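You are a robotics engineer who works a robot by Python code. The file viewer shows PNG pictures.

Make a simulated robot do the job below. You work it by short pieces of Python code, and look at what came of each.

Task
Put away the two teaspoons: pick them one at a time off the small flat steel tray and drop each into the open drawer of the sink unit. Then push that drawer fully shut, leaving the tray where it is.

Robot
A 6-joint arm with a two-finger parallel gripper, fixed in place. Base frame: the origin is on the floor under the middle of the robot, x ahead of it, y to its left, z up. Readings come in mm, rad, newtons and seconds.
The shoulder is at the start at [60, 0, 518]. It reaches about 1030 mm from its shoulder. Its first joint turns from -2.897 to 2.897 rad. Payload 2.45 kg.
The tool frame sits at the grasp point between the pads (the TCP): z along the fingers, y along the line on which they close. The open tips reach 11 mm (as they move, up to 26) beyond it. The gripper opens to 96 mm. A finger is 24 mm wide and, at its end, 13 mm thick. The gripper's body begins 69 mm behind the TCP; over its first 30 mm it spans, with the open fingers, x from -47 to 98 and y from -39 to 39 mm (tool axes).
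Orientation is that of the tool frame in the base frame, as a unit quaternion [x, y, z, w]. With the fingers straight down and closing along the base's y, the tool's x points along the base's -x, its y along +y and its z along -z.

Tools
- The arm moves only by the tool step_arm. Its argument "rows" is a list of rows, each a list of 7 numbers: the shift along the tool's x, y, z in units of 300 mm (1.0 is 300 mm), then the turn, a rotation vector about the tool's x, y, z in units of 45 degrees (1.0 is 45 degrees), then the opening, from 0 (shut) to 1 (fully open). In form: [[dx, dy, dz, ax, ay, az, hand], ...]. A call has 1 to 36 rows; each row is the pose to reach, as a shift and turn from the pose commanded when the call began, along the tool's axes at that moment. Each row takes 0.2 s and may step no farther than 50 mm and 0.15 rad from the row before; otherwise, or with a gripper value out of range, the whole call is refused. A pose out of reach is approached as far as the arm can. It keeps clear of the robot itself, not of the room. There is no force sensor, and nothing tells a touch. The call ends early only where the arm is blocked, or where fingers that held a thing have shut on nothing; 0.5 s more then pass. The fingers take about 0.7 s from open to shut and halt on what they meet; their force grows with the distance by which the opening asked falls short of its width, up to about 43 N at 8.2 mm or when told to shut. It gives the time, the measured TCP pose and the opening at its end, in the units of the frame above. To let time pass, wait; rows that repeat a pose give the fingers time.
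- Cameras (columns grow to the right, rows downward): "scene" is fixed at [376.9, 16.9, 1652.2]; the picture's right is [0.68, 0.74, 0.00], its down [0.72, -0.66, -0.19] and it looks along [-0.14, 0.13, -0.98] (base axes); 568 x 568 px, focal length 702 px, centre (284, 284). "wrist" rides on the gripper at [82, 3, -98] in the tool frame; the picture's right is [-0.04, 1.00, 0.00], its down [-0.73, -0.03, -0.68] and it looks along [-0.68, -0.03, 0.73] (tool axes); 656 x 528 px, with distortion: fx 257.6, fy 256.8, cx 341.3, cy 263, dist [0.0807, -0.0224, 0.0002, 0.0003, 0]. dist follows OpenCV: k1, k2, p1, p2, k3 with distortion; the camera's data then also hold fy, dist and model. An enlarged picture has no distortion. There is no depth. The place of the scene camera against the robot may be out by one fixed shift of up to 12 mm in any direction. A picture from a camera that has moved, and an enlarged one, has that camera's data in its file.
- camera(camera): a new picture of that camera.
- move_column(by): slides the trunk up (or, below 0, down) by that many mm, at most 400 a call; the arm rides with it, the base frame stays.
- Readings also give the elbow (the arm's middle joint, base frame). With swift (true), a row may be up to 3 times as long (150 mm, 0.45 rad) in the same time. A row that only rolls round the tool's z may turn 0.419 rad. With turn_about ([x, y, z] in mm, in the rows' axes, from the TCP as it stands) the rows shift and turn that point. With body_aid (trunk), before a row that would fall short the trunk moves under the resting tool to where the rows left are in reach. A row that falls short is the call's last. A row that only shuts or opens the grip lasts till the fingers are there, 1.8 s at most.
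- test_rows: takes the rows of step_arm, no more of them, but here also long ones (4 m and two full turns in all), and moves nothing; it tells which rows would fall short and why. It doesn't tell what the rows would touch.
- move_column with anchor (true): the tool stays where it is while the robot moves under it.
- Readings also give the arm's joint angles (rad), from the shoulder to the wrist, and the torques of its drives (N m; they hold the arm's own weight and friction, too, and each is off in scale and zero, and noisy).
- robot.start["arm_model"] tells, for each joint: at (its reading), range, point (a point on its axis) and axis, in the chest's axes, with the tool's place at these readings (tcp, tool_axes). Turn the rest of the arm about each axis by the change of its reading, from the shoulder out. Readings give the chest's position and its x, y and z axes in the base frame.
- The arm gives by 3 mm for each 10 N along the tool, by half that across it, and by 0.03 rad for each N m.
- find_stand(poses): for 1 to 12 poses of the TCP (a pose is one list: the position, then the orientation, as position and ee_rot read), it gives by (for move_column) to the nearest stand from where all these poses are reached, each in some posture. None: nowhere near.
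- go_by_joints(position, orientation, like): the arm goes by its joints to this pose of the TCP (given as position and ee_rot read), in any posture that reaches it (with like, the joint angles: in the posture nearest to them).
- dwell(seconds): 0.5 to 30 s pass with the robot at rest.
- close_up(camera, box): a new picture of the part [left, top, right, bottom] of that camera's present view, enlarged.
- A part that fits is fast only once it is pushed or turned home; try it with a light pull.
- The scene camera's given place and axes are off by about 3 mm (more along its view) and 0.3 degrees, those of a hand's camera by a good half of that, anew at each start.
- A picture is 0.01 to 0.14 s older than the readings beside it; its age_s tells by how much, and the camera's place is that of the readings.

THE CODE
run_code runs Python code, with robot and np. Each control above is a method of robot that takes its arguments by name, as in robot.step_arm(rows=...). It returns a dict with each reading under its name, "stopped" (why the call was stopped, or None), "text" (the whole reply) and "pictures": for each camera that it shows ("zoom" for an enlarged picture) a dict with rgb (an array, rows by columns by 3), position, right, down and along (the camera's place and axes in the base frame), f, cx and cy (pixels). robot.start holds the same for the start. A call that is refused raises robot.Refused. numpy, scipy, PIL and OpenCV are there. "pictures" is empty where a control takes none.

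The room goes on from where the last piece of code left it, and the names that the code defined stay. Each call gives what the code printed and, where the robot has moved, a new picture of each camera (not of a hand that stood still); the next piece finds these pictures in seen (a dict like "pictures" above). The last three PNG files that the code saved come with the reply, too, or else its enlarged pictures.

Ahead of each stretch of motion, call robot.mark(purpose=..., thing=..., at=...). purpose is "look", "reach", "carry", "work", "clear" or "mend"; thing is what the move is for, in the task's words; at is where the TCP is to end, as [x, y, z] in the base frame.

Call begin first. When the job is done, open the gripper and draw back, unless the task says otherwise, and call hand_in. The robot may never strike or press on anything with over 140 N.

Request:
begin()

```text
The code runs in /workdir/runs/start0.
clock: 0.0
position: [494.2, 237.5, 838.1]
ee_rot: [0.0, 1.0, 0.0, 0.0]
gripper_width: 95.8
joint angles: [-0.501, 0.239, 0.0, 1.045, 0.0, 1.857, 0.499]
joint torques: [0.99, -17.33, -1.3, -10.3, 0.01, -0.01, 0.07]
elbow: [176.8, 65.0, 911.1]
trunk travel left (down, up): [-53.0, 97.0]
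chest position: [0.2, 0.7, 518.1]
chest axes: [[1.0, 0.0004, -0.0001], [-0.0004, 1.0, -0.0002], [0.0001, 0.0002, 1.0]]
at 0 s; pictures: scene, wrist
```

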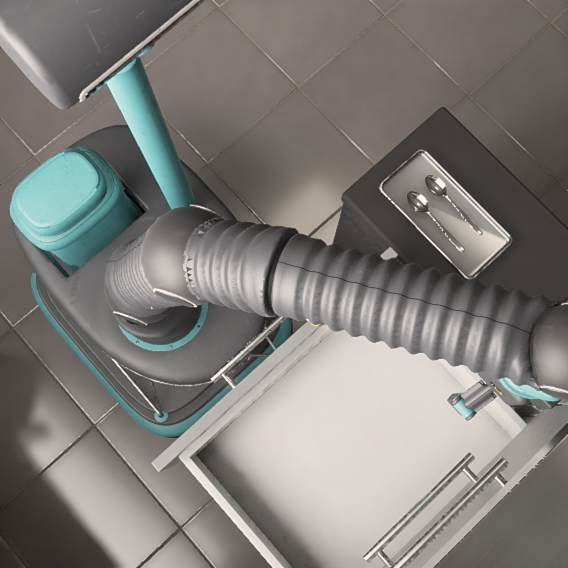

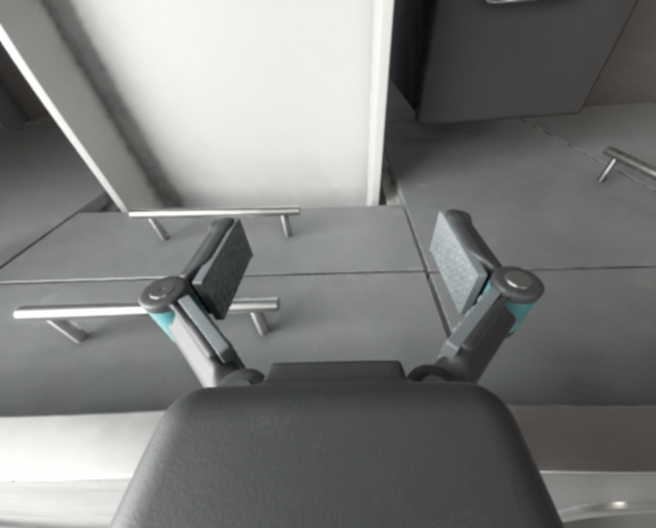

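```python
print(robot.start.keys())
for k,v in robot.start.items():
    if k!='pictures': print(k, v)
for c,p in robot.start['pictures'].items():
    print(c, {k:(v if k!='rgb' else v.shape) for k,v in p.items()})
from PIL import Image
z=robot.close_up(camera='scene', box=[365,135,525,295])
print({k:(v if k!='rgb' else v.shape) for k,v in z['pictures']['zoom'].items()})
Z1=z['pictures']['zoom']
Image.fromarray(Z1['rgb']).save('z1.png')
z=robot.close_up(camera='scene', box=[140,290,360,510])
Z2=z['pictures']['zoom']
Image.fromarray(Z2['rgb']).save('z2.png')
z=robot.close_up(camera='scene', box=[338,338,568,568])
Z3=z['pictures']['zoom']
Image.fromarray(Z3['rgb']).save('z3.png')
```

```text
dict_keys(['stopped', 'text', 'clock', 'position', 'ee_rot', 'gripper_width', 'joint angles', 'joint torques', 'elbow', 'trunk travel left (down, up)', 'chest position', 'chest axes', 'pictures', 'arm_model'])
stopped None
text clock: 0.0
position: [494.2, 237.5, 838.1]
ee_rot: [0.0, 1.0, 0.0, 0.0]
gripper_width: 95.8
joint angles: [-0.501, 0.239, 0.0, 1.045, 0.0, 1.857, 0.499]
joint torques: [0.99, -17.33, -1.3, -10.3, 0.01, -0.01, 0.07]
elbow: [176.8, 65.0, 911.1]
trunk travel left (down, up): [-53.0, 97.0]
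chest position: [0.2, 0.7, 518.1]
chest axes: [[1.0, 0.0004, -0.0001], [-0.0004, 1.0, -0.0002], [0.0001, 0.0002, 1.0]]
clock 0.0
position [494.2, 237.5, 838.1]
ee_rot [0.0, 1.0, 0.0, 0.0]
gripper_width 95.8
joint angles [-0.501, 0.239, 0.0, 1.045, 0.0, 1.857, 0.499]
joint torques [0.99, -17.33, -1.3, -10.3, 0.01, -0.01, 0.07]
elbow [176.8, 65.0, 911.1]
trunk travel left (down, up) [-53.0, 97.0]
chest position [0.2, 0.7, 518.1]
chest axes [[1.0, 0.0004, -0.0001], [-0.0004, 1.0, -0.0002], [0.0001, 0.0002, 1.0]]
arm_model {'at': [-0.50021, 0.23876, 0.0, 1.04528, 0.0, 1.85773, 0.49986], 'range': [[-2.86234, 2.86234], [-1.46608, 2.05949], [0.0, 0.0], [0.03491, 2.56563], [-2.86234, 2.86234], [-2.00713, 2.00713], [-3.00197, 3.00197]], 'point': [[60.0, -0.1, -174.9], [60.0, -0.1, 0.1], [85.9, 14.0, 121.3], [180.4, 65.7, 394.8], [273.9, 116.7, 468.0], [493.6, 236.8, 541.9], [493.6, 236.9, 471.9]], 'axis': [[0.0001, 0.0002, -1.0], [-0.4796, 0.8775, 0.0001], [0.0, 0.0, 0.0], [-0.4796, 0.8775, 0.0001], [0.8416, 0.4599, 0.2831], [-0.4796, 0.8775, 0.0001], [0.0001, 0.0002, -1.0]], 'slides': [False, False, False, False, False, False, False], 'tcp': [493.7, 236.9, 320.3], 'tool_axes': [[-1.0, -0.0003, -0.0001], [-0.0003, 1.0, 0.0002], [0.0001, 0.0002, -1.0]]}
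scene {'position': array([ 376.9,   16.9, 1652.2]), 'right': array([0.676 , 0.7369, 0.    ]), 'down': array([ 0.7228, -0.6631, -0.1945]), 'along': array([-0.1433,  0.1315, -0.9809]), 'f': 702.4, 'cx': 284.0, 'cy': 284.0, 'age_s': 0.095, 'rgb': (568, 568, 3)}
wrist {'position': array([413.1, 240.8, 935.9]), 'right': array([ 3.910e-02,  9.992e-01, -7.000e-04]), 'down': array([ 0.7334, -0.0282,  0.6792]), 'along': array([ 0.6786, -0.0272, -0.734 ]), 'f': 257.6, 'cx': 341.3, 'cy': 263.0, 'fy': 256.8, 'dist': array([ 0.0807, -0.0224,  0.0002,  0.0003,  0.    ]), 'model': 'radial', 'age_s': 0.019, 'rgb': (528, 656, 3)}
{'position': array([ 376.9,   16.9, 1652.2]), 'right': array([0.676 , 0.7369, 0.    ]), 'down': array([ 0.7228, -0.6631, -0.1945]), 'along': array([-0.1433,  0.1315, -0.9809]), 'f': 2493.5, 'cx': -287.5, 'cy': 529.0, 'age_s': 0.095, 'rgb': (568, 568, 3)}
at 0 s; pictures: z1.png, z2.png, z3.png
```

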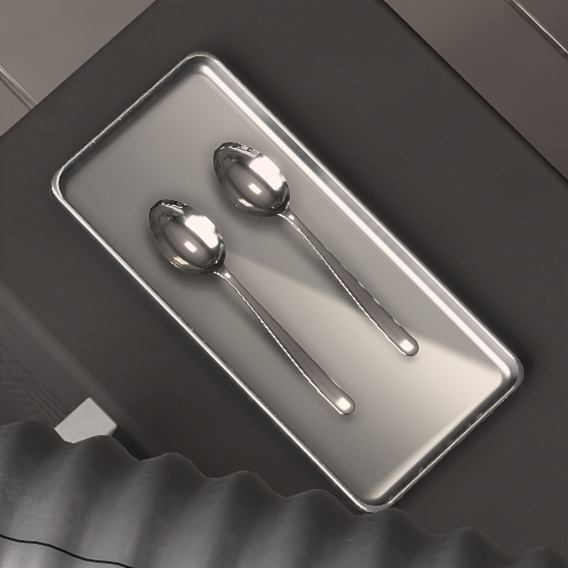

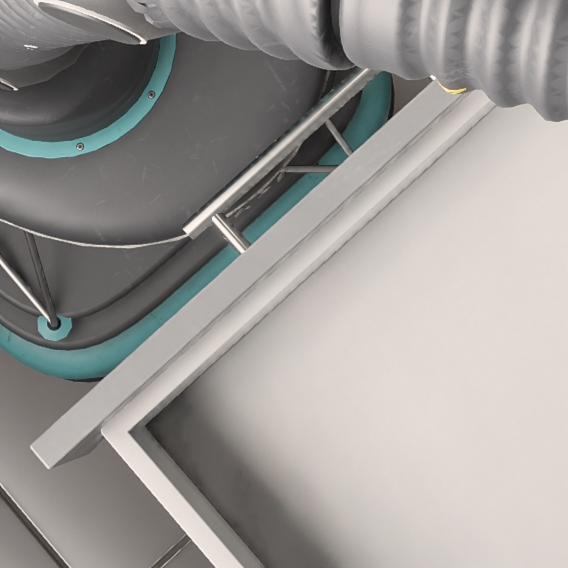

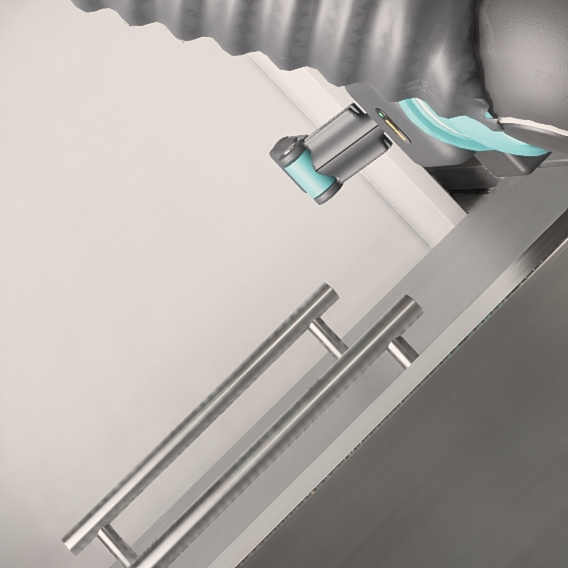

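```python
import cv2
from scipy.spatial.transform import Rotation as Rot
def ray(p,u,v):
    if p.get('dist') is not None and np.any(p['dist']):
        K=np.array([[p['f'],0,p['cx']],[0,p.get('fy',p['f']),p['cy']],[0,0,1.]])
        x,y=cv2.undistortPoints(np.array([[[u,v]]],float),K,np.array(p['dist'],float))[0,0]
    else:
        x=(u-p['cx'])/p['f']; y=(v-p['cy'])/p.get('fy',p['f'])
    d=x*np.array(p['right'])+y*np.array(p['down'])+np.array(p['along'])
    return np.array(p['position'],float), d/np.linalg.norm(d)
def onp(p,u,v,val,ax=2):
    o,d=ray(p,u,v); return o+d*(val-o[ax])/d[ax]
def tri(*obs):
    A=np.zeros((3,3));b=np.zeros(3);R=[]
    for p,u,v in obs:
        o,d=ray(p,u,v);M=np.eye(3)-np.outer(d,d);A+=M;b+=M@o;R.append((o,M))
    X=np.linalg.solve(A,b)
    return X.round(1),[round(float(np.linalg.norm(M@(X-o))),1) for o,M in R]
def proj(p,X):
    d=np.array(X,float)-p['position']
    x=d@p['right']/(d@p['along']);y=d@p['down']/(d@p['along'])
    if p.get('dist') is not None:
        k1,k2,p1,p2,k3=p['dist'];r2=x*x+y*y;s=1+k1*r2+k2*r2*r2+k3*r2**3
        x,y=x*s+2*p1*x*y+p2*(r2+2*x*x),y*s+p1*(r2+2*y*y)+2*p2*x*y
    return np.array([p['cx']+p['f']*x,p['cy']+p.get('fy',p['f'])*y])
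def zoom(cam,box,name=None):
    z=robot.close_up(camera=cam,box=box)['pictures']['zoom']
    if name: Image.fromarray(z['rgb']).save(name)
    return z
S0=robot.start['pictures']['scene'];W0=robot.start['pictures']['wrist']
Wa=zoom('wrist',[380,0,656,222],'wa.png')
Wb=zoom('wrist',[230,150,450,350],'wb.png')
Wc=zoom('wrist',[0,150,250,360],'wc.png')
for z in (Wa,Wb,Wc): print({k:(v if k!='rgb' else v.shape) for k,v in z.items()})
```

```text
{'position': array([413.1, 240.8, 935.9]), 'right': array([ 3.910e-02,  9.992e-01, -7.000e-04]), 'down': array([ 0.7334, -0.0282,  0.6792]), 'along': array([ 0.6786, -0.0272, -0.734 ]), 'f': 643.2, 'cx': -85.5, 'cy': 623.7, 'age_s': 0.019, 'rgb': (527, 656, 3)}
{'position': array([413.1, 240.8, 935.9]), 'right': array([ 3.910e-02,  9.992e-01, -7.000e-04]), 'down': array([ 0.7334, -0.0282,  0.6792]), 'along': array([ 0.6786, -0.0272, -0.734 ]), 'f': 685.1, 'cx': 331.3, 'cy': 297.2, 'age_s': 0.019, 'rgb': (527, 656, 3)}
{'position': array([413.1, 240.8, 935.9]), 'right': array([ 3.910e-02,  9.992e-01, -7.000e-04]), 'down': array([ 0.7334, -0.0282,  0.6792]), 'along': array([ 0.6786, -0.0272, -0.734 ]), 'f': 658.3, 'cx': 831.3, 'cy': 283.4, 'age_s': 0.019, 'rgb': (527, 656, 3)}
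at 0 s; pictures: wa.png, wb.png, wc.png
```

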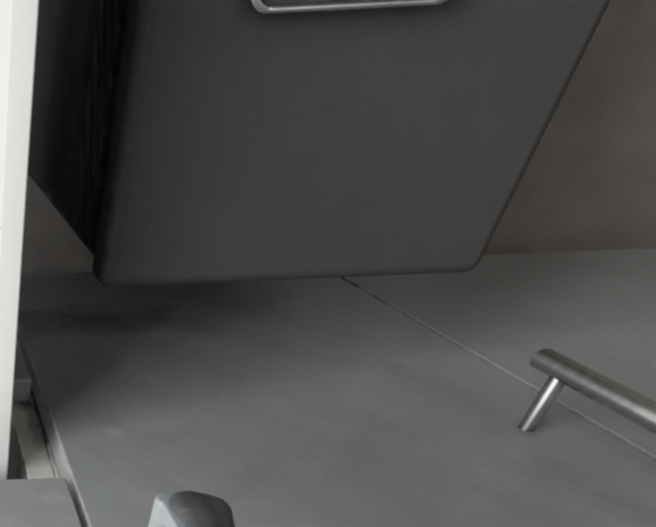

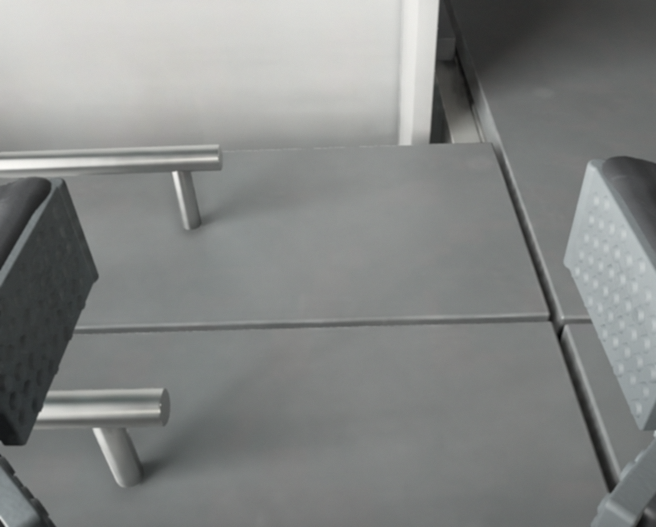

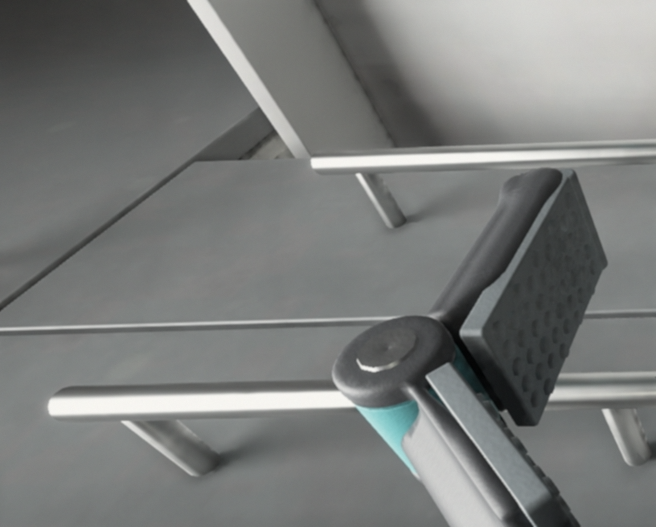

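```python
print('mid handle R',tri((Z3,331,291),(Wb,221,157)))
print('mid handle L',tri((Z3,70,548),(Wc,313,163)))
print('top handle R',tri((Z3,413,303),(Wb,166,406)))
print('tray c1',tri((Z1,522,378),(Wa,447,0)))
print('tray c2',tri((Z1,372,512),(Wa,258,11)))
for z in (350,400,450,500):
    print(z,[onp(Z1,u,v,z).round(0)[:2] for u,v in [(200,50),(50,188),(372,512),(522,378)]])
    print('  stand',[onp(S0,u,v,z).round(0)[:2] for u,v in [(443,107),(342,196)]],[onp(Wa,u,v,z).round(0)[:2] for u,v in [(100,283),(477,270),(608,0),(135,0)]])
    print('  spoon',[onp(Z1,u,v,z).round(0)[:2] for u,v in [(157,203),(351,412),(221,145),(415,353)]])
```

```text
mid handle R (array([587. , 180. , 645.1]), [0.1, 0.1])
mid handle L (array([582.9, -23.8, 654.9]), [1.5, 1.5])
top handle R (array([585.7, 180.5, 798.1]), [0.4, 0.4])
tray c1 (array([414.7, 517.2, 471.3]), [1.7, 1.7])
tray c2 (array([412.5, 394.4, 536.6]), [1.0, 1.0])
350 [array([170., 573.]), array([171., 456.]), array([418., 457.]), array([420., 569.])]
  stand [array([136., 667.]), array([135., 392.])] [array([575., 389.]), array([577., 697.]), array([417., 694.]), array([405., 385.])]
  spoon [array([217., 493.]), array([371., 488.]), array([217., 543.]), array([372., 536.])]
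400 [array([178., 552.]), array([179., 439.]), array([416., 440.]), array([419., 548.])]
  stand [array([145., 642.]), array([144., 377.])] [array([561., 376.]), array([563., 658.]), array([417., 655.]), array([406., 373.])]
  spoon [array([223., 475.]), array([372., 470.]), array([223., 522.]), array([372., 517.])]
450 [array([186., 530.]), array([187., 422.]), array([414., 423.]), array([417., 527.])]
  stand [array([154., 617.]), array([153., 363.])] [array([547., 363.]), array([549., 619.]), array([416., 617.]), array([406., 360.])]
  spoon [array([229., 457.]), array([372., 452.]), array([229., 502.]), array([372., 497.])]
500 [array([194., 509.]), array([195., 406.]), array([413., 406.]), array([415., 505.])]
  stand [array([164., 592.]), array([162., 349.])] [array([533., 351.]), array([535., 580.]), array([416., 578.]), array([407., 348.])]
  spoon [array([235., 438.]), array([372., 433.]), array([235., 482.]), array([372., 477.])]
at 0 s; pictures: none, as the robot has not moved
```

```python
print('post base',tri((Z3,412,364),(Wb,128,480)))
for x in (615,620,625):
    print(x,'front lower edge R',onp(Wb,490,143,x,0).round(0),'L',onp(Wc,195,161,x,0).round(0),'gap',onp(Wb,552,318,x,0).round(0),'post',onp(Wb,191,226,x,0).round(0),onp(Wb,128,480,x,0).round(0),onp(Wc,397,222,x,0).round(0), 'counter',onp(W0,560,405,x,0).round(0),onp(W0,560,472,x-20,0).round(0))
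for z in (450,480,500,520,540,560):
    print(z,'R wall outer: wrist',onp(Wb,430,143,z).round(0)[:2],onp(Wb,439,2,z).round(0)[:2],onp(W0,393,2,z).round(0)[:2],' scene',onp(Z3,466,213,z).round(0)[:2], ' L wall outer wrist',onp(Wc,295,157,z).round(0)[:2],onp(Wc,188,0,z).round(0)[:2],'scene',onp(Z2,102,432,z).round(0)[:2],onp(Z2,215,567,z).round(0)[:2])
    print('    front',[onp(Z2,u,v,z).round(0)[:2] for u,v in [(30,446),(49,468),(434,80)]],[onp(Z1,u,v,z).round(0)[:2] for u,v in [(89,397),(117,425)]],'handle',[onp(Z2,u,v,z).round(0)[:2] for u,v in [(188,232),(370,73),(220,219),(244,248),(330,122),(350,153)]])
Z4=zoom('scene',[200,300,300,400],'z4.png')
Z5=zoom('scene',[310,170,430,290],'z5.png')
Z6=zoom('scene',[395,165,490,260],'z6.png')
```

```text
post base (array([604.4, 162. , 810.3]), [5.2, 5.2])
615 front lower edge R [615. 322. 593.] L [ 615. -155.  592.] gap [615. 324. 734.] post [615. 163. 663.] [615. 163. 807.] [615.   5. 661.] counter [615. 381. 866.] [595. 348. 905.]
620 front lower edge R [620. 324. 585.] L [ 620. -164.  583.] gap [620. 326. 729.] post [620. 161. 656.] [620. 161. 803.] [620.  -1. 654.] counter [620. 385. 864.] [600. 351. 904.]
625 front lower edge R [625. 326. 576.] L [ 625. -174.  575.] gap [625. 328. 724.] post [625. 159. 649.] [625. 159. 800.] [625.  -7. 647.] counter [625. 388. 862.] [605. 354. 903.]
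450 R wall outer: wrist [698. 308.] [588. 308.] [406. 307.]  scene [654. 316.]  L wall outer wrist [ 698. -229.] [ 567. -229.] scene [ 300. -149.] [ 412. -150.]
    front [array([ 276., -189.]), array([ 294., -189.]), array([277., 165.])] [array([278., 361.]), array([298., 361.])] handle [array([242., -23.]), array([245., 136.]), array([250.,  -2.]), array([275.,  -3.]), array([251.,  94.]), array([275.,  90.])]
480 R wall outer: wrist [680. 304.] [577. 304.] [407. 303.]  scene [647. 309.]  L wall outer wrist [ 680. -200.] [ 557. -200.] scene [ 302. -145.] [ 411. -146.]
    front [array([ 278., -183.]), array([ 296., -183.]), array([280., 161.])] [array([281., 352.]), array([300., 353.])] handle [array([245., -22.]), array([248., 133.]), array([253.,  -2.]), array([277.,  -3.]), array([254.,  93.]), array([278.,  89.])]
500 R wall outer: wrist [668. 301.] [570. 301.] [407. 300.]  scene [642. 304.]  L wall outer wrist [ 668. -181.] [ 551. -181.] scene [ 304. -142.] [ 410. -143.]
    front [array([ 280., -180.]), array([ 298., -180.]), array([282., 159.])] [array([283., 347.]), array([301., 347.])] handle [array([247., -22.]), array([250., 131.]), array([255.,  -1.]), array([279.,  -2.]), array([256.,  91.]), array([280.,  87.])]
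520 R wall outer: wrist [657. 299.] [562. 298.] [407. 298.]  scene [637. 299.]  L wall outer wrist [ 657. -162.] [ 545. -161.] scene [ 305. -139.] [ 410. -141.]
    front [array([ 282., -177.]), array([ 299., -177.]), array([283., 156.])] [array([284., 341.]), array([303., 341.])] handle [array([250., -21.]), array([253., 129.]), array([257.,  -1.]), array([281.,  -2.]), array([259.,  90.]), array([281.,  86.])]
540 R wall outer: wrist [645. 296.] [555. 296.] [408. 295.]  scene [633. 294.]  L wall outer wrist [ 645. -142.] [ 538. -142.] scene [ 306. -136.] [ 409. -138.]
    front [array([ 283., -173.]), array([ 301., -173.]), array([285., 154.])] [array([286., 335.]), array([304., 336.])] handle [array([252., -20.]), array([255., 127.]), array([259.,  -1.]), array([282.,  -2.]), array([261.,  89.]), array([283.,  85.])]
560 R wall outer: wrist [633. 293.] [548. 293.] [408. 292.]  scene [628. 289.]  L wall outer wrist [ 633. -123.] [ 532. -123.] scene [ 307. -134.] [ 409. -135.]
    front [array([ 285., -170.]), array([ 302., -170.]), array([286., 151.])] [array([287., 330.]), array([305., 330.])] handle [array([254., -20.]), array([257., 125.]), array([261.,  -0.]), array([284.,  -1.]), array([263.,  87.]), array([285.,  84.])]
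at 0 s; pictures: z4.png, z5.png, z6.png
```

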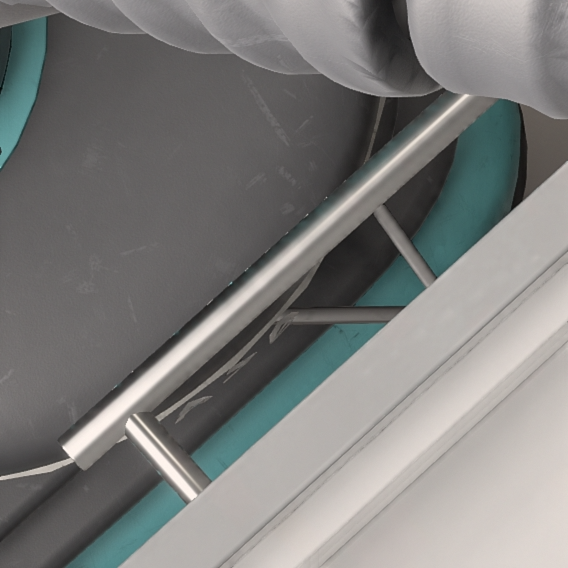

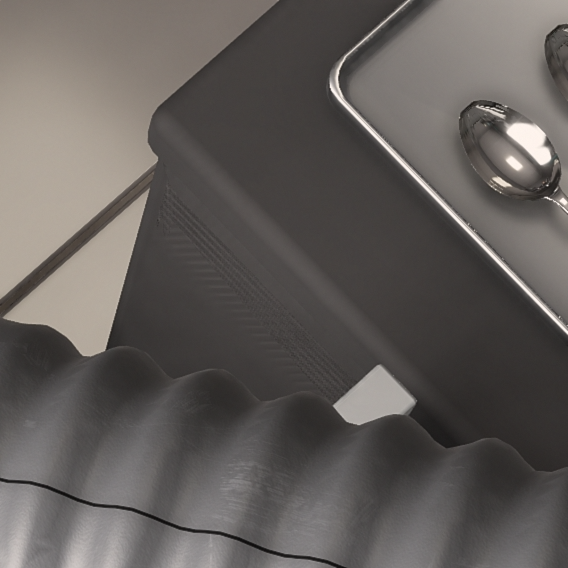

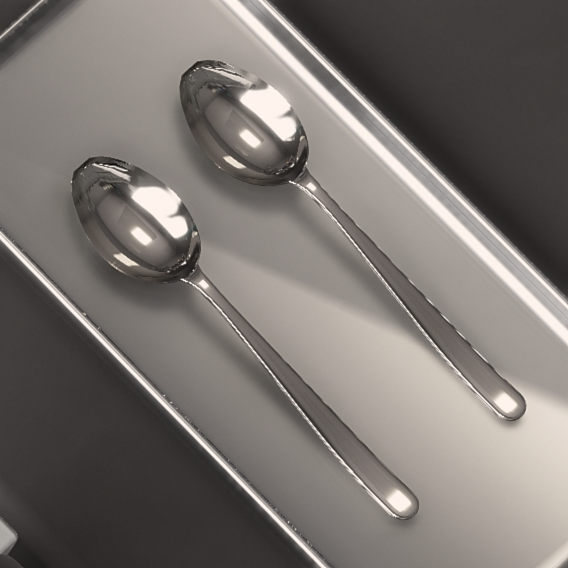

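```python
from scipy.spatial.transform import Slerp
from scipy.interpolate import CubicSpline, PchipInterpolator
R0=Rot.from_quat([0,1,0,0])
def ori(yaw=0,tilt=0):
    # tilt>0: fingers lean toward +x (before yaw)
    return Rot.from_euler('z',yaw,degrees=True)*Rot.from_euler('y',-tilt,degrees=True)*R0
cmd={'p':np.array(robot.start['position'],float),'R':R0,'g':1.0}
last=robot.start
def mkrows(poses):
    rows=[]
    for p,R,g in poses:
        d=cmd['R'].inv().apply(np.array(p)-cmd['p'])/300
        a=(cmd['R'].inv()*R).as_rotvec()/(np.pi/4)
        rows.append([float(x) for x in (*d,*a,g)])
    return rows
def run(poses,**kw):
    global last
    r=robot.step_arm(rows=mkrows(poses),**kw)
    last=r
    p,R,g=poses[-1]
    if r['stopped']:
        cmd.update(p=np.array(r['position'],float),R=Rot.from_quat(r['ee_rot']),g=g)
    else: cmd.update(p=np.array(p,float),R=R,g=g)
    print(r['text'])
    return r
def ease(n,ramp=2):
    w=np.array([min(1,(i+0.7)/(ramp+0.5),(n-i-0.3)/(ramp+0.5)) for i in range(n)])
    return np.cumsum(w)/w.sum()
def line(p,R=None,g=None,step=45,astep=0.13,ramp=2):
    R=cmd['R'] if R is None else R; g=cmd['g'] if g is None else g
    p=np.array(p,float);L=np.linalg.norm(p-cmd['p']);A=(cmd['R'].inv()*R).magnitude()
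    n=1
    while True:
        s=ease(n,ramp);m=np.diff(np.r_[0,s]).max()
        if m*L<=step and m*A<=astep:break
        n+=1
    sl=Slerp([0,1],Rot.concatenate([cmd['R'],R]))
    return [(cmd['p']+(p-cmd['p'])*t,sl(min(t,1)),cmd['g']+(g-cmd['g'])*min(t,1)) for t in s]
for z in (455,460): print([onp(Z6,u,v,z).round(1) for u,v in [(85,162),(196,277),(245,330),(413,514),(192,65),(303,180),(352,232),(520,416)]])
P=line([298,451,565],ori(-2),22/96)
print(len(P),robot.test_rows(rows=mkrows(P+[([298,451,475],ori(-2),0.2)]))['text'])
robot.mark(purpose='reach',thing='first teaspoon',at=[298,451,482])
r=run(P)
```

```text
[array([229.8, 455. , 455. ]), array([277.6, 454.2, 455. ]), array([299. , 453.4, 455. ]), array([372. , 450.1, 455. ]), array([229.8, 500. , 455. ]), array([277.8, 499. , 455. ]), array([299.1, 498.2, 455. ]), array([372.4, 494.5, 455. ])]
[array([230.5, 453.2, 460. ]), array([278. , 452.4, 460. ]), array([299.3, 451.6, 460. ]), array([372. , 448.3, 460. ]), array([230.4, 498. , 460. ]), array([278.2, 496.9, 460. ]), array([299.4, 496.2, 460. ]), array([372.4, 492.5, 460. ])]
11 every row is in reach
clock: 3.0
position: [299.6, 450.7, 565.0]
ee_rot: [0.018, 1.0, 0.002, 0.001]
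gripper_width: 21.3
joint angles: [-1.082, 0.253, 0.0, 1.749, 0.002, 1.138, 1.117]
joint torques: [1.34, -18.41, -1.39, -10.86, 0.01, 0.04, 0.03]
elbow: [126.7, 126.9, 911.3]
joints allow a turn about the tool's z of: [1.745, -4.014]
trunk travel left (down, up): [-53.0, 97.0]
chest position: [0.2, 0.8, 518.1]
chest axes: [[1.0, 0.0, 0.0], [0.0, 1.0, -0.0003], [0.0, 0.0003, 1.0]]
at 3 s; pictures: scene, wrist
```

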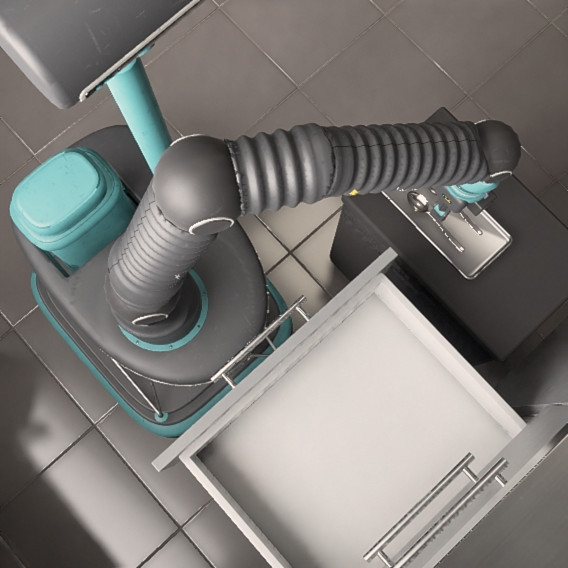

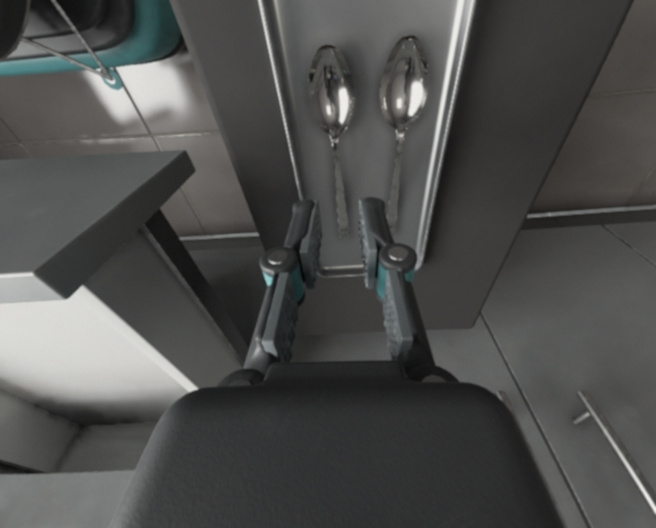

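```python
S1=seen['scene'];W1=seen['wrist']
A1=zoom('wrist',[240,20,500,260],'a1.png')
A2=zoom('wrist',[280,180,440,308],'a2.png')
A3=zoom('wrist',[0,130,220,320],'a3.png')
for z in (A1,A2,A3): print({k:(v if k!='rgb' else v.shape) for k,v in z.items()})
```

```text
{'position': array([219. , 454.2, 662.4]), 'right': array([0.0751, 0.9972, 0.0014]), 'down': array([ 0.7332, -0.0561,  0.6777]), 'along': array([ 0.6759, -0.0498, -0.7353]), 'f': 593.1, 'cx': 265.2, 'cy': 534.0, 'age_s': 0.037, 'rgb': (527, 656, 3)}
{'position': array([219. , 454.2, 662.4]), 'right': array([0.0751, 0.9972, 0.0014]), 'down': array([ 0.7332, -0.0561,  0.6777]), 'along': array([ 0.6759, -0.0498, -0.7353]), 'f': 1064.9, 'cx': 252.4, 'cy': 341.4, 'age_s': 0.037, 'rgb': (527, 656, 3)}
{'position': array([219. , 454.2, 662.4]), 'right': array([0.0751, 0.9972, 0.0014]), 'down': array([ 0.7332, -0.0561,  0.6777]), 'along': array([ 0.6759, -0.0498, -0.7353]), 'f': 732.9, 'cx': 925.4, 'cy': 367.8, 'age_s': 0.037, 'rgb': (527, 656, 3)}
at 3 s; pictures: a1.png, a2.png, a3.png
```

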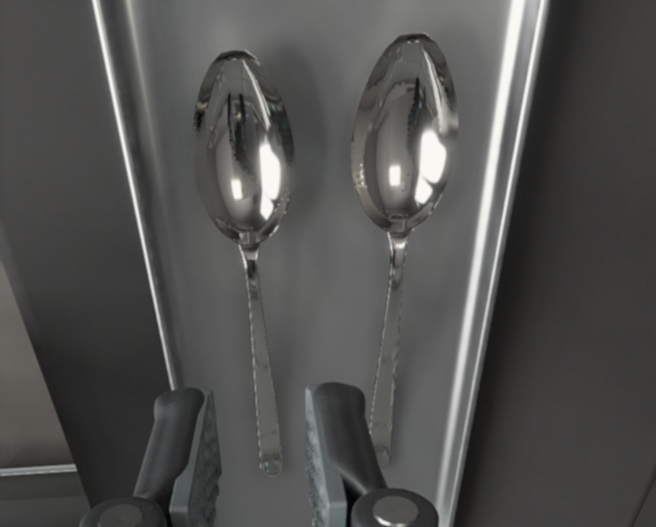

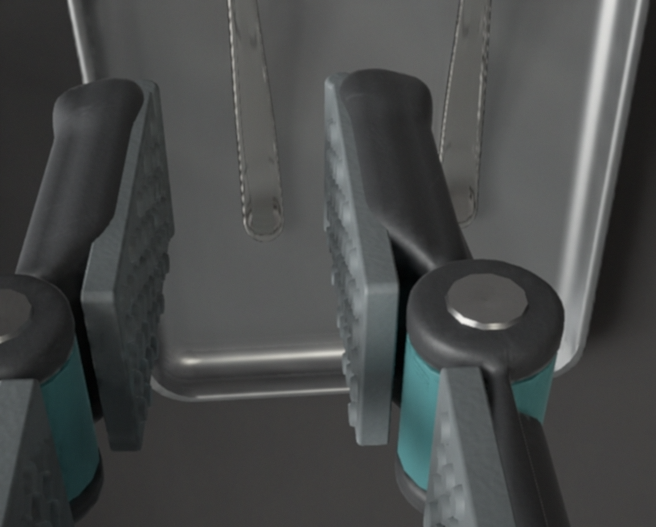

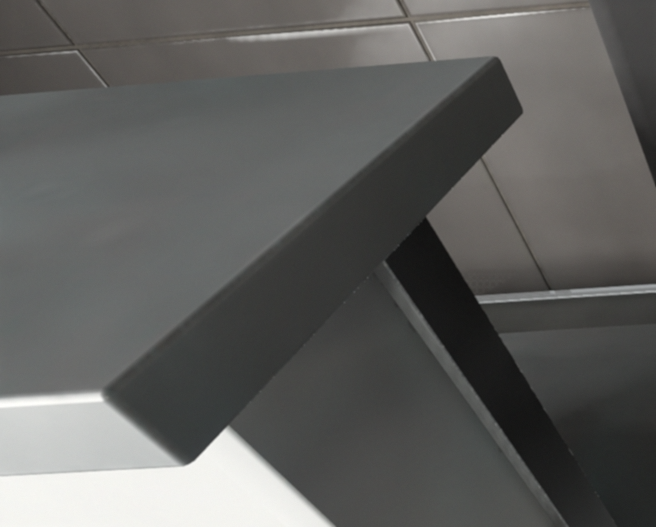

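```python
A4=zoom('wrist',[400,230,540,342],'a4.png')
Z7=zoom('scene',[330,190,430,290],'z7.png')
Z8=zoom('scene',[430,200,530,300],'z8.png')
obs={
's1tip':[(A1,236,50),(Z6,84,160)],
's1end':[(A2,264,241),(Z6,414,515)],
's1neck':[(A1,249,246),(Z6,196,276)],
's2tip':[(A1,414,33),(Z6,191,63)],
's2end':[(A2,461,224),(Z6,521,417)],
's2neck':[(A1,399,233),(Z6,303,179)],
'dfront':[(A3,103,394),(Z1,89,397)],
'dfront2':[(A3,190,465),(Z1,117,425)],
'stand':[(Wa,477,270),(W1,473,327)],
'midR':[(Z3,331,291),(Wb,221,157)],
'midL':[(Z3,70,548),(Wc,320,163)],
'topR':[(Z3,413,303),(Wb,166,406)],
}
for k,o in obs.items(): print(k,tri(*o))
# finger tips in tool frame
Rm=Rot.from_quat(last['ee_rot']);pm=np.array(last['position'])
def tool_pt(p,u,v,val,ax):
    o,d=ray(p,u,v);o=Rm.inv().apply(o-pm);d=Rm.inv().apply(d);return (o+d*(val-o[ax])/d[ax]).round(1)
for u,v in [(157,84),(326,78)]: print('near',tool_pt(A2,u,v,12,0))
for u,v in [(174,232),(325,226)]: print('far',tool_pt(A2,u,v,-12,0))
for u,v in [(55,105),(431,92)]: print('outer',tool_pt(A2,u,v,10,0))
```

```text
s1tip (array([230.7, 447. , 476.2]), [1.2, 1.2])
s1end (array([372. , 446.6, 462. ]), [1.0, 1.0])
s1neck (array([277.4, 446.6, 472.2]), [2.0, 2.0])
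s2tip (array([230.8, 490.3, 477. ]), [1.5, 1.5])
s2end (array([372.8, 492.8, 458.5]), [0.4, 0.4])
s2neck (array([277.9, 492.5, 467.6]), [1.7, 1.7])
dfront (array([288.8, 322.9, 582.4]), [0.5, 0.5])
dfront2 (array([306.2, 323.1, 582.1]), [0.6, 0.6])
stand (array([547.8, 615.2, 453.1]), [1.0, 1.0])
midR (array([587. , 180. , 645.1]), [0.1, 0.1])
midL (array([584.3, -23.7, 651.5]), [0.7, 0.7])
topR (array([585.7, 180.5, 798.1]), [0.4, 0.4])
near [ 12.  -14.4  27.1]
near [12.   7.5 27.1]
far [-12.  -14.4  27.2]
far [-12.    7.6  27.6]
outer [ 10.  -28.   26.1]
outer [10.  21.1 26.2]
at 3 s; pictures: a4.png, z7.png, z8.png
```

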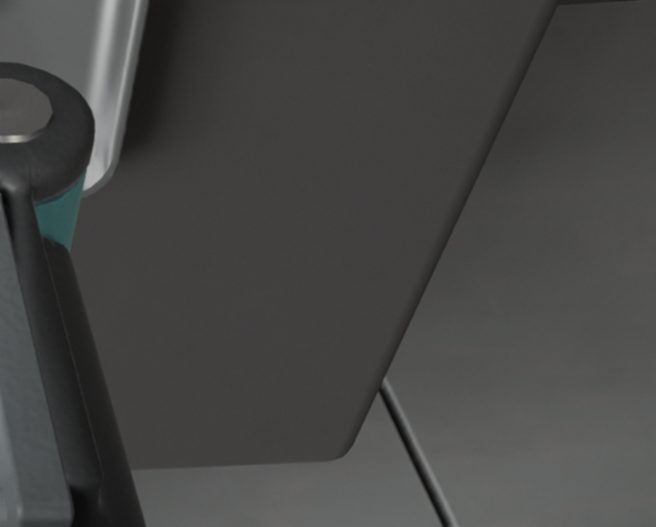

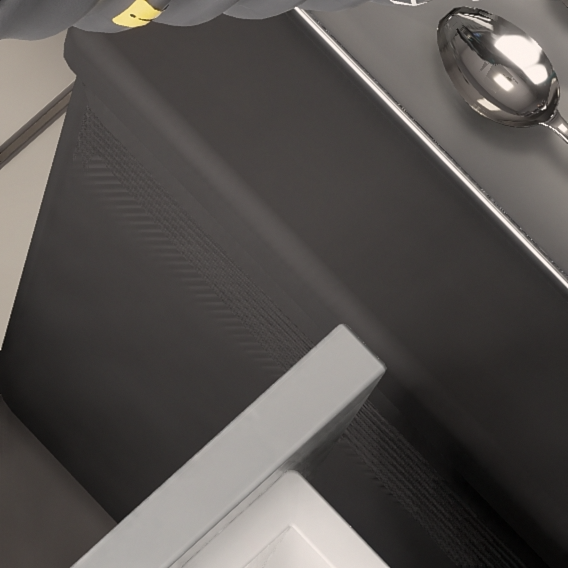

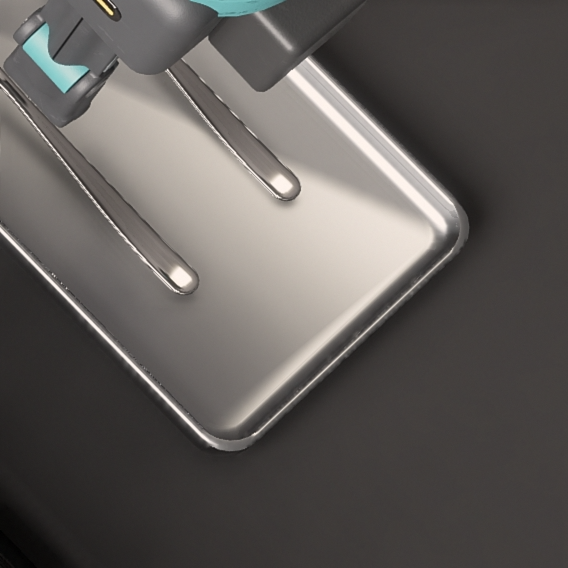

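```python
from scipy.optimize import least_squares
def tag(ps,r):
    for p in ps: p['tp']=np.array(r['position'],float);p['tR']=Rot.from_quat(r['ee_rot'])
tag([W0,Wa,Wb,Wc],robot.start);tag([W1,A1,A2,A3,A4],last)
def corr(p,x):
    q=dict(p)
    if 'tR' in p:
        dR=Rot.from_rotvec(p['tR'].apply(x[9:12]));q['position']=p['position']+p['tR'].apply(x[6:9])
    else:
        dR=Rot.from_rotvec(x[3:6]);q['position']=p['position']+x[0:3]
    for k in ('right','down','along'): q[k]=dR.apply(p[k])
    return q
fing=[(A2,157,84,[12,-11,26]),(A2,326,78,[12,11,26]),(A2,174,232,[-12,-11,26]),(A2,325,226,[-12,11,26])]
def bundle(obs,fing):
    keys=list(obs);X0=np.array([tri(*obs[k])[0] for k in keys])
    def res(x):
        r=list(x[0:3]/7)+list(x[3:6]/0.004)+list(x[6:9]/1.6)+list(x[9:12]/0.003)
        for i,k in enumerate(keys):
            X=x[12+3*i:15+3*i]
            for p,u,v in obs[k]:
                o,d=ray(corr(p,x),u,v);e=np.cross(d,X-o);D=np.linalg.norm(X-o)
                s=(0.25+D*0.002 if 'tR' in p else 0.6)*(3 if k in('stand','midL') else 1)
                r+=list(e/s)
        for p,u,v,T in fing:
            o,d=ray(corr(p,x),u,v);X=p['tp']+p['tR'].apply(T);e=(X-o)-d*(d@(X-o));e=p['tR'].inv().apply(e)
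            r+=list(e/np.array([1.2,0.4,1.2]))
        return np.array(r)
    s=least_squares(res,np.r_[np.zeros(12),X0.ravel()],x_scale=np.r_[[1]*3,[.001]*3,[1]*3,[.001]*3,np.ones(X0.size)],diff_step=None)
    C=np.sqrt(np.diag(np.linalg.inv(s.jac.T@s.jac)))
    print('cost',s.cost,s.x[:12].round(4))
    out={}
    for i,k in enumerate(keys):
        out[k]=s.x[12+3*i:15+3*i];print(k,out[k].round(1),C[12+3*i:15+3*i].round(1))
    return s.x[:12],out
obs['stand']=[(Wa,476,269),(A4,347,457)]
obs['trayc']=[(A4,103,188),(Z8,468,228)]
obs['trayc2']=[(A2,165,394),(Z8,229,450)]
XC,PT=bundle(obs,fing)
```

```text
cost 7.482301037370976 [ 9.0890e-01  3.8266e+00  3.4630e-01 -7.0000e-04  3.0000e-04  5.6000e-03
 -2.5550e-01  3.2839e+00 -5.4390e-01 -1.8000e-03 -7.0000e-04  1.8000e-03]
s1tip [230.  450.  475.5] [1.  0.6 3.5]
s1end [370.5 449.4 464.7] [1.6 0.7 2.5]
s1neck [276.6 449.4 474. ] [1.2 0.6 2.9]
s2tip [230.1 492.5 479.5] [1.  1.3 5.2]
s2end [370.8 494.8 462.1] [1.6 0.8 2.6]
s2neck [276.6 494.2 472.1] [1.2 0.9 3.5]
dfront [288.4 325.8 582.7] [1.2 1.2 1.5]
dfront2 [305.7 326.1 582.5] [1.3 1.2 1.5]
stand [548.1 617.1 455.5] [5.9 4.7 5.8]
midR [586.2 183.9 647.6] [3.6 1.3 6.1]
midL [585.2 -19.4 652.3] [3.7 3.8 6.8]
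topR [584.9 184.3 799.7] [3.4 1.3 3.1]
trayc [412.9 523.8 469.9] [1.8 0.9 2.4]
trayc2 [412.8 420.2 470.4] [1.8 0.8 2.3]
at 3 s; pictures: none, as the robot has not moved
```

```python
c=corr(A1,XC)
print([onp(c,u,v,z).round(1) for u,v,z in [(93,0,470),(150,280,470),(135,0,460),(178,280,460),(549,0,470),(490,280,470),(510,0,461),(466,280,461)]])
r=run(line([294.5,449.8,512],ori(-1),16/96,step=25))
```

```text
[array([218.6, 416.4, 470. ]), array([284.8, 416.4, 470. ]), array([219.4, 424.9, 460. ]), array([288.9, 423.6, 460. ]), array([227.1, 526.4, 470. ]), array([293.2, 524. , 470. ]), array([226.7, 519.8, 461. ]), array([296. , 519.2, 461. ])]
clock: 4.2
position: [295.7, 448.5, 512.3]
ee_rot: [0.011, 1.0, 0.001, 0.0]
gripper_width: 16.2
joint angles: [-1.087, 0.297, 0.0, 1.836, 0.002, 1.007, 1.11]
joint torques: [0.98, -18.86, -1.12, -10.23, 0.06, -0.06, 0.1]
elbow: [133.8, 143.2, 901.8]
joints allow a turn about the tool's z of: [1.92, -4.014]
trunk travel left (down, up): [-53.0, 97.0]
chest position: [0.2, 0.8, 518.1]
chest axes: [[1.0, 0.0, 0.0], [0.0, 1.0, -0.0003], [0.0, 0.0003, 1.0]]
at 4 s; pictures: scene, wrist
```

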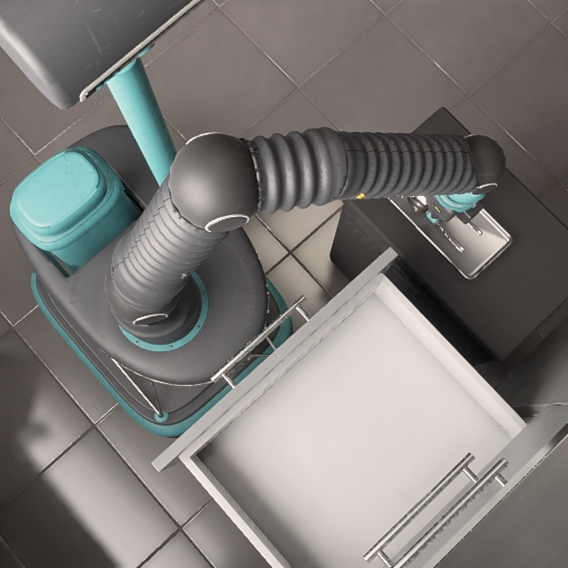

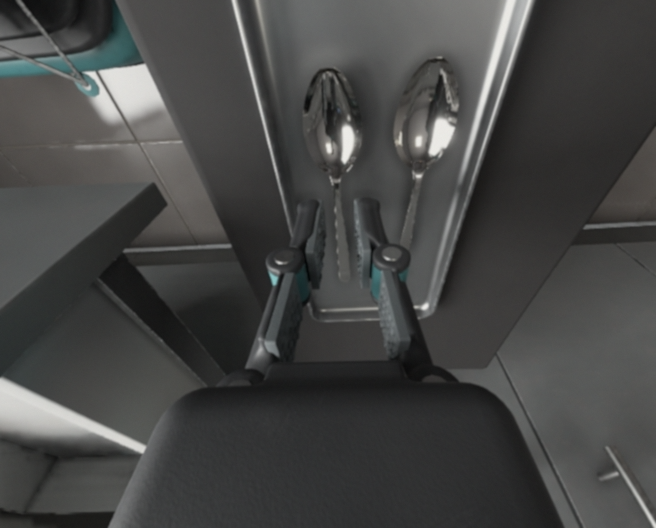

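```python
W2=seen['wrist']
B1=zoom('wrist',[240,20,520,280],'b1.png')
B2=zoom('wrist',[280,180,440,308],'b2.png')
B3=zoom('wrist',[280,20,480,180],'b3.png')
tag([W2,B1,B2,B3],last)
for k in PT:
    if k[0] in 'st' : print(k,[proj(corr(b,XC),PT[k]).round(0) for b in (B1,B2,B3)])
```

```text
s1tip [array([217.,  97.]), array([ 187., -428.]), array([150., 164.])]
s1end [array([255., 532.]), array([261., 421.]), array([210., 853.])]
s1neck [array([234., 314.]), array([220.,  -5.]), array([177., 508.])]
s2tip [array([436.,  83.]), array([ 614., -455.]), array([496., 142.])]
s2end [array([371., 523.]), array([488., 403.]), array([394., 838.])]
s2neck [array([406., 300.]), array([555., -32.]), array([449., 486.])]
stand [array([547., 707.]), array([830., 762.]), array([ 671., 1129.])]
topR [array([-841., 2313.]), array([-1878.,  3896.]), array([-1525.,  3672.])]
trayc [array([434., 600.]), array([609., 554.]), array([492., 961.])]
trayc2 [array([194., 611.]), array([143., 575.]), array([114., 978.])]
at 4 s; pictures: b1.png, b2.png, b3.png
```

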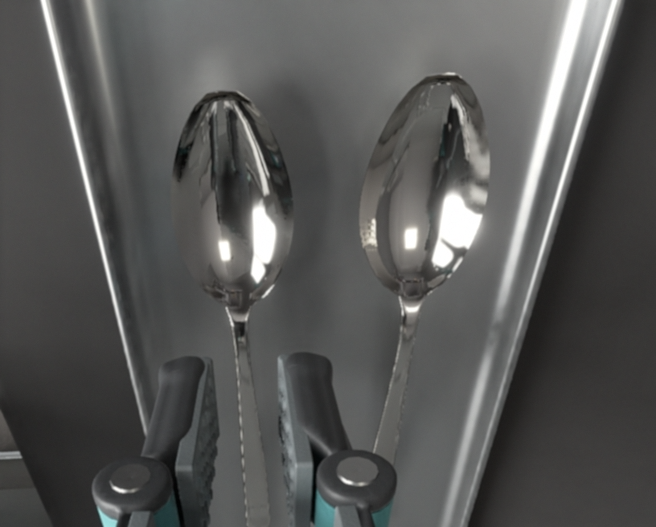

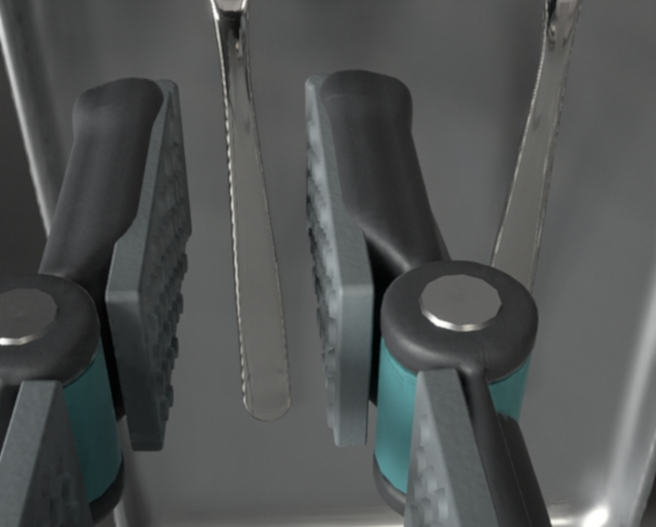

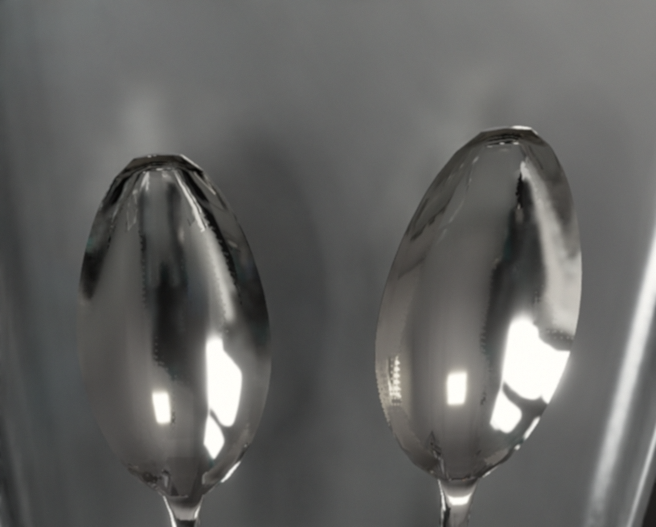

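```python
B4=zoom('wrist',[290,260,510,400],'b4.png');tag([B4],last)
obs['s1tip'].append((B3,158,154));obs['s2tip'].append((B3,508,126));obs['s1end'].append((B2,268,420))
obs['s1neck'].append((B3,184,503));obs['s2neck'].append((B3,457,485))
fing+= [(B2,176,83,[12,-8.2,26]),(B2,306,79,[12,8.2,26]),(B2,192,232,[-12,-8.2,26])]
for i,ps in enumerate(([W0,Wa,Wb,Wc],[W1,A1,A2,A3,A4],[W2,B1,B2,B3,B4])):
    for p in ps:p['vi']=i
def corr2(p,x):
    q=corr(p,x)
    if 'vi' in p:
        e=x[12+6*p['vi']:18+6*p['vi']];dR=Rot.from_rotvec(e[3:])
        q['position']=p['tp']+e[:3]+dR.apply(q['position']-p['tp'])
        for k in ('right','down','along'): q[k]=dR.apply(q[k])
    return q
def bundle2(obs,fing,nv):
    keys=list(obs);X0=np.array([tri(*obs[k])[0] for k in keys]);n0=12+6*nv
    sc=np.r_[[7]*3,[.004]*3,[1.8]*3,[.003]*3,([.6]*3+[.003]*3)*nv]
    def res(y):
        x=np.r_[y[:n0]*sc,y[n0:]];r=list(y[:n0]);cache={}
        def cc(p):
            if id(p) not in cache: cache[id(p)]=corr2(p,x)
            return cache[id(p)]
        for i,k in enumerate(keys):
            X=x[n0+3*i:n0+3+3*i]
            for p,u,v in obs[k]:
                o,d=ray(cc(p),u,v);e=np.cross(d,X-o);D=np.linalg.norm(X-o)
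                s=(0.15+D*0.0015 if 'tR' in p else 0.5)*(3 if k in('stand','midL','trayc','trayc2') else 1)
                r+=list(e/s)
        for p,u,v,T in fing:
            o,d=ray(corr(p,x),u,v);X=p['tp']+p['tR'].apply(T);e=(X-o)-d*(d@(X-o));e=p['tR'].inv().apply(e)
            r+=list(e/np.array([1.0,0.4,1.0]))
        return np.array(r)
    s=least_squares(res,np.r_[np.zeros(n0),X0.ravel()])
    C=np.sqrt(np.diag(np.linalg.inv(s.jac.T@s.jac)));x=s.x[:n0]*sc
    print('cost',s.cost);print(np.array2string(x.reshape(-1,6),precision=4,suppress_small=True))
    out={}
    for i,k in enumerate(keys):
        out[k]=s.x[n0+3*i:n0+3+3*i];print(k,out[k].round(1),C[n0+3*i:n0+3+3*i].round(1))
    return x,out
XC,PT=bundle2(obs,fing,3)
```

```text
cost 57.0958384510311
[[ 0.3184  3.8762 -1.0477 -0.0006  0.0006  0.0056]
 [-0.2247  2.074  -1.4415 -0.0015 -0.0004  0.0013]
 [-0.0051 -0.0886 -0.0328 -0.0004 -0.0001  0.0002]
 [-0.3881  0.5374  0.224   0.0019  0.0001 -0.0018]
 [ 0.3909 -0.4773 -0.1835 -0.0007 -0.0001 -0.0012]]
s1tip [229.4 449.5 476.2] [1.  0.6 2.6]
s1end [369.7 448.9 465.9] [1.5 0.6 1.9]
s1neck [275.9 448.9 475. ] [1.1 0.6 2.2]
s2tip [229.4 492.5 478.6] [1.  1.  3.7]
s2end [370.  494.1 463.6] [1.5 0.8 2.2]
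s2neck [276.  493.4 474.2] [1.2 0.7 2.4]
dfront [287.7 325.4 583.7] [1.1 1.1 1.5]
dfront2 [305.  325.6 583.5] [1.2 1.1 1.5]
stand [547.6 616.  456.7] [4.9 3.7 4.6]
midR [584.2 183.2 651.6] [3.4 1.2 5.8]
midL [583.5 -19.  655.3] [3.4 3.5 5.8]
topR [583.2 183.7 801.9] [3.2 1.3 3. ]
trayc [412.  522.9 471.5] [2.2 1.7 3.4]
trayc2 [411.9 419.6 471.7] [2.2 1.4 3.1]
at 4 s; pictures: b4.png
```

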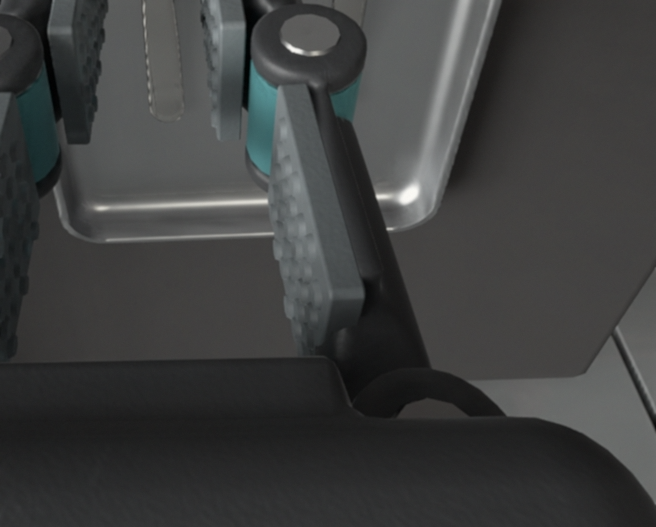

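```python
cm=[([494.2,237.5,838.1],ori(0)),([298,451,565],ori(-2)),([294.5,449.8,512],ori(-1))]
for p,(cp,cR) in zip((W0,W1,W2),cm):
    print('read',p['tR'].inv().apply(p['position']-p['tp']).round(1),p['tR'].inv().apply(p['right']).round(4),p['tR'].inv().apply(p['along']).round(4))
    print('cmd ',cR.inv().apply(p['position']-cp).round(1),cR.inv().apply(p['right']).round(4),cR.inv().apply(p['along']).round(4))
print(W1['position'],A1['position'],W2['position'],B1['position'])
for p,u,v,T in fing:
    o,d=ray(p,u,v);o=p['tR'].inv().apply(o-p['tp']);d=p['tR'].inv().apply(d);print(T,(o+d*(T[0]-o[0])/d[0]).round(1))
obs['stand'].append((B4,586,373));obs['trayc'].append((B4,430,222));obs['trayc2'].append((B4,76,237))
XC,PT=bundle2(obs,fing[4:],3)
```

```text
read [ 81.1   3.3 -97.8] [-3.910e-02  9.992e-01  7.000e-04] [-0.6786 -0.0272  0.734 ]
cmd  [ 81.1   3.3 -97.8] [-3.910e-02  9.992e-01  7.000e-04] [-0.6786 -0.0272  0.734 ]
read [ 80.5   1.  -97.6] [-0.0392  0.9993  0.0027] [-0.6758 -0.0284  0.7365]
cmd  [ 79.1   0.4 -97.4] [-0.0403  0.9992 -0.0014] [-0.6772 -0.0262  0.7353]
read [ 82.1   4.  -97.3] [-0.0409  0.9992  0.001 ] [-0.6786 -0.0284  0.7339]
cmd  [ 80.9   2.9 -97.6] [-0.0455  0.999  -0.001 ] [-0.6784 -0.0301  0.734 ]
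[219.  454.2 662.4] [219.  454.2 662.4] [213.7 454.1 609.6] [213.7 454.1 609.6]
[12, -11, 26] [ 12.  -14.4  27.1]
[12, 11, 26] [12.   7.5 27.1]
[-12, -11, 26] [-12.  -14.4  27.2]
[-12, 11, 26] [-12.    7.6  27.6]
[12, -8.2, 26] [12.  -9.1 29.3]
[12, 8.2, 26] [12.   8.1 29.1]
[-12, -8.2, 26] [-12.   -8.9  28.6]
cost 9.903319243135869
[[ 0.8735  2.5823 -1.9154 -0.001   0.0003  0.0052]
 [-1.3613  0.4783 -0.3693 -0.001  -0.0005  0.0024]
 [-0.0031 -0.082  -0.0291 -0.0003 -0.0001  0.0002]
 [-0.3934  0.5601  0.2524  0.0019  0.0001 -0.0015]
 [ 0.3902 -0.4971 -0.2092 -0.0007  0.     -0.0014]]
s1tip [230.5 447.8 475.2] [1.1 0.6 2.7]
s1end [370.7 447.  465. ] [1.6 0.6 2.1]
s1neck [277.  447.1 474.1] [1.3 0.6 2.3]
s2tip [230.5 490.7 477.8] [1.1 1.  3.8]
s2end [371.  492.3 462.7] [1.6 0.8 2.3]
s2neck [277.1 491.6 473.3] [1.3 0.7 2.5]
dfront [288.7 323.6 582.7] [1.3 1.1 1.7]
dfront2 [305.9 323.9 582.5] [1.3 1.1 1.7]
stand [549.4 614.5 455. ] [4.7 3.  3.6]
midR [585.1 181.4 651. ] [3.4 1.2 5.8]
midL [584.3 -20.7 654.5] [3.5 3.5 5.8]
topR [584.  182.  801.1] [3.3 1.3 3.1]
trayc [413.  521.5 470.8] [2.3 1.4 2.8]
trayc2 [412.8 417.5 471.3] [2.2 1.1 2.6]
at 4 s; pictures: none, as the robot has not moved
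```

```python
robot.mark(purpose='reach',thing='first teaspoon',at=[294.5,449.5,489])
P=line([294.5,449.5,489],ori(-1),16/96,step=12)
P.append((P[-1][0],P[-1][1],0.0))
r=run(P)
C1=zoom('wrist',[240,70,480,320],'c1.png')
```

```text
clock: 5.7
position: [294.1, 449.2, 489.3]
ee_rot: [0.008, 1.0, 0.0, 0.0]
gripper_width: 6.0
joint angles: [-1.091, 0.323, 0.0, 1.862, 0.0, 0.958, 1.108]
joint torques: [1.09, -18.94, -1.33, -9.95, 0.06, -0.06, 0.07]
elbow: [136.7, 153.2, 900.4]
joints allow a turn about the tool's z of: [1.92, -4.014]
trunk travel left (down, up): [-53.0, 97.0]
chest position: [0.2, 0.8, 518.1]
chest axes: [[1.0, 0.0, 0.0], [0.0, 1.0, -0.0003], [0.0, 0.0003, 1.0]]
at 6 s; pictures: scene, wrist, c1.png
```

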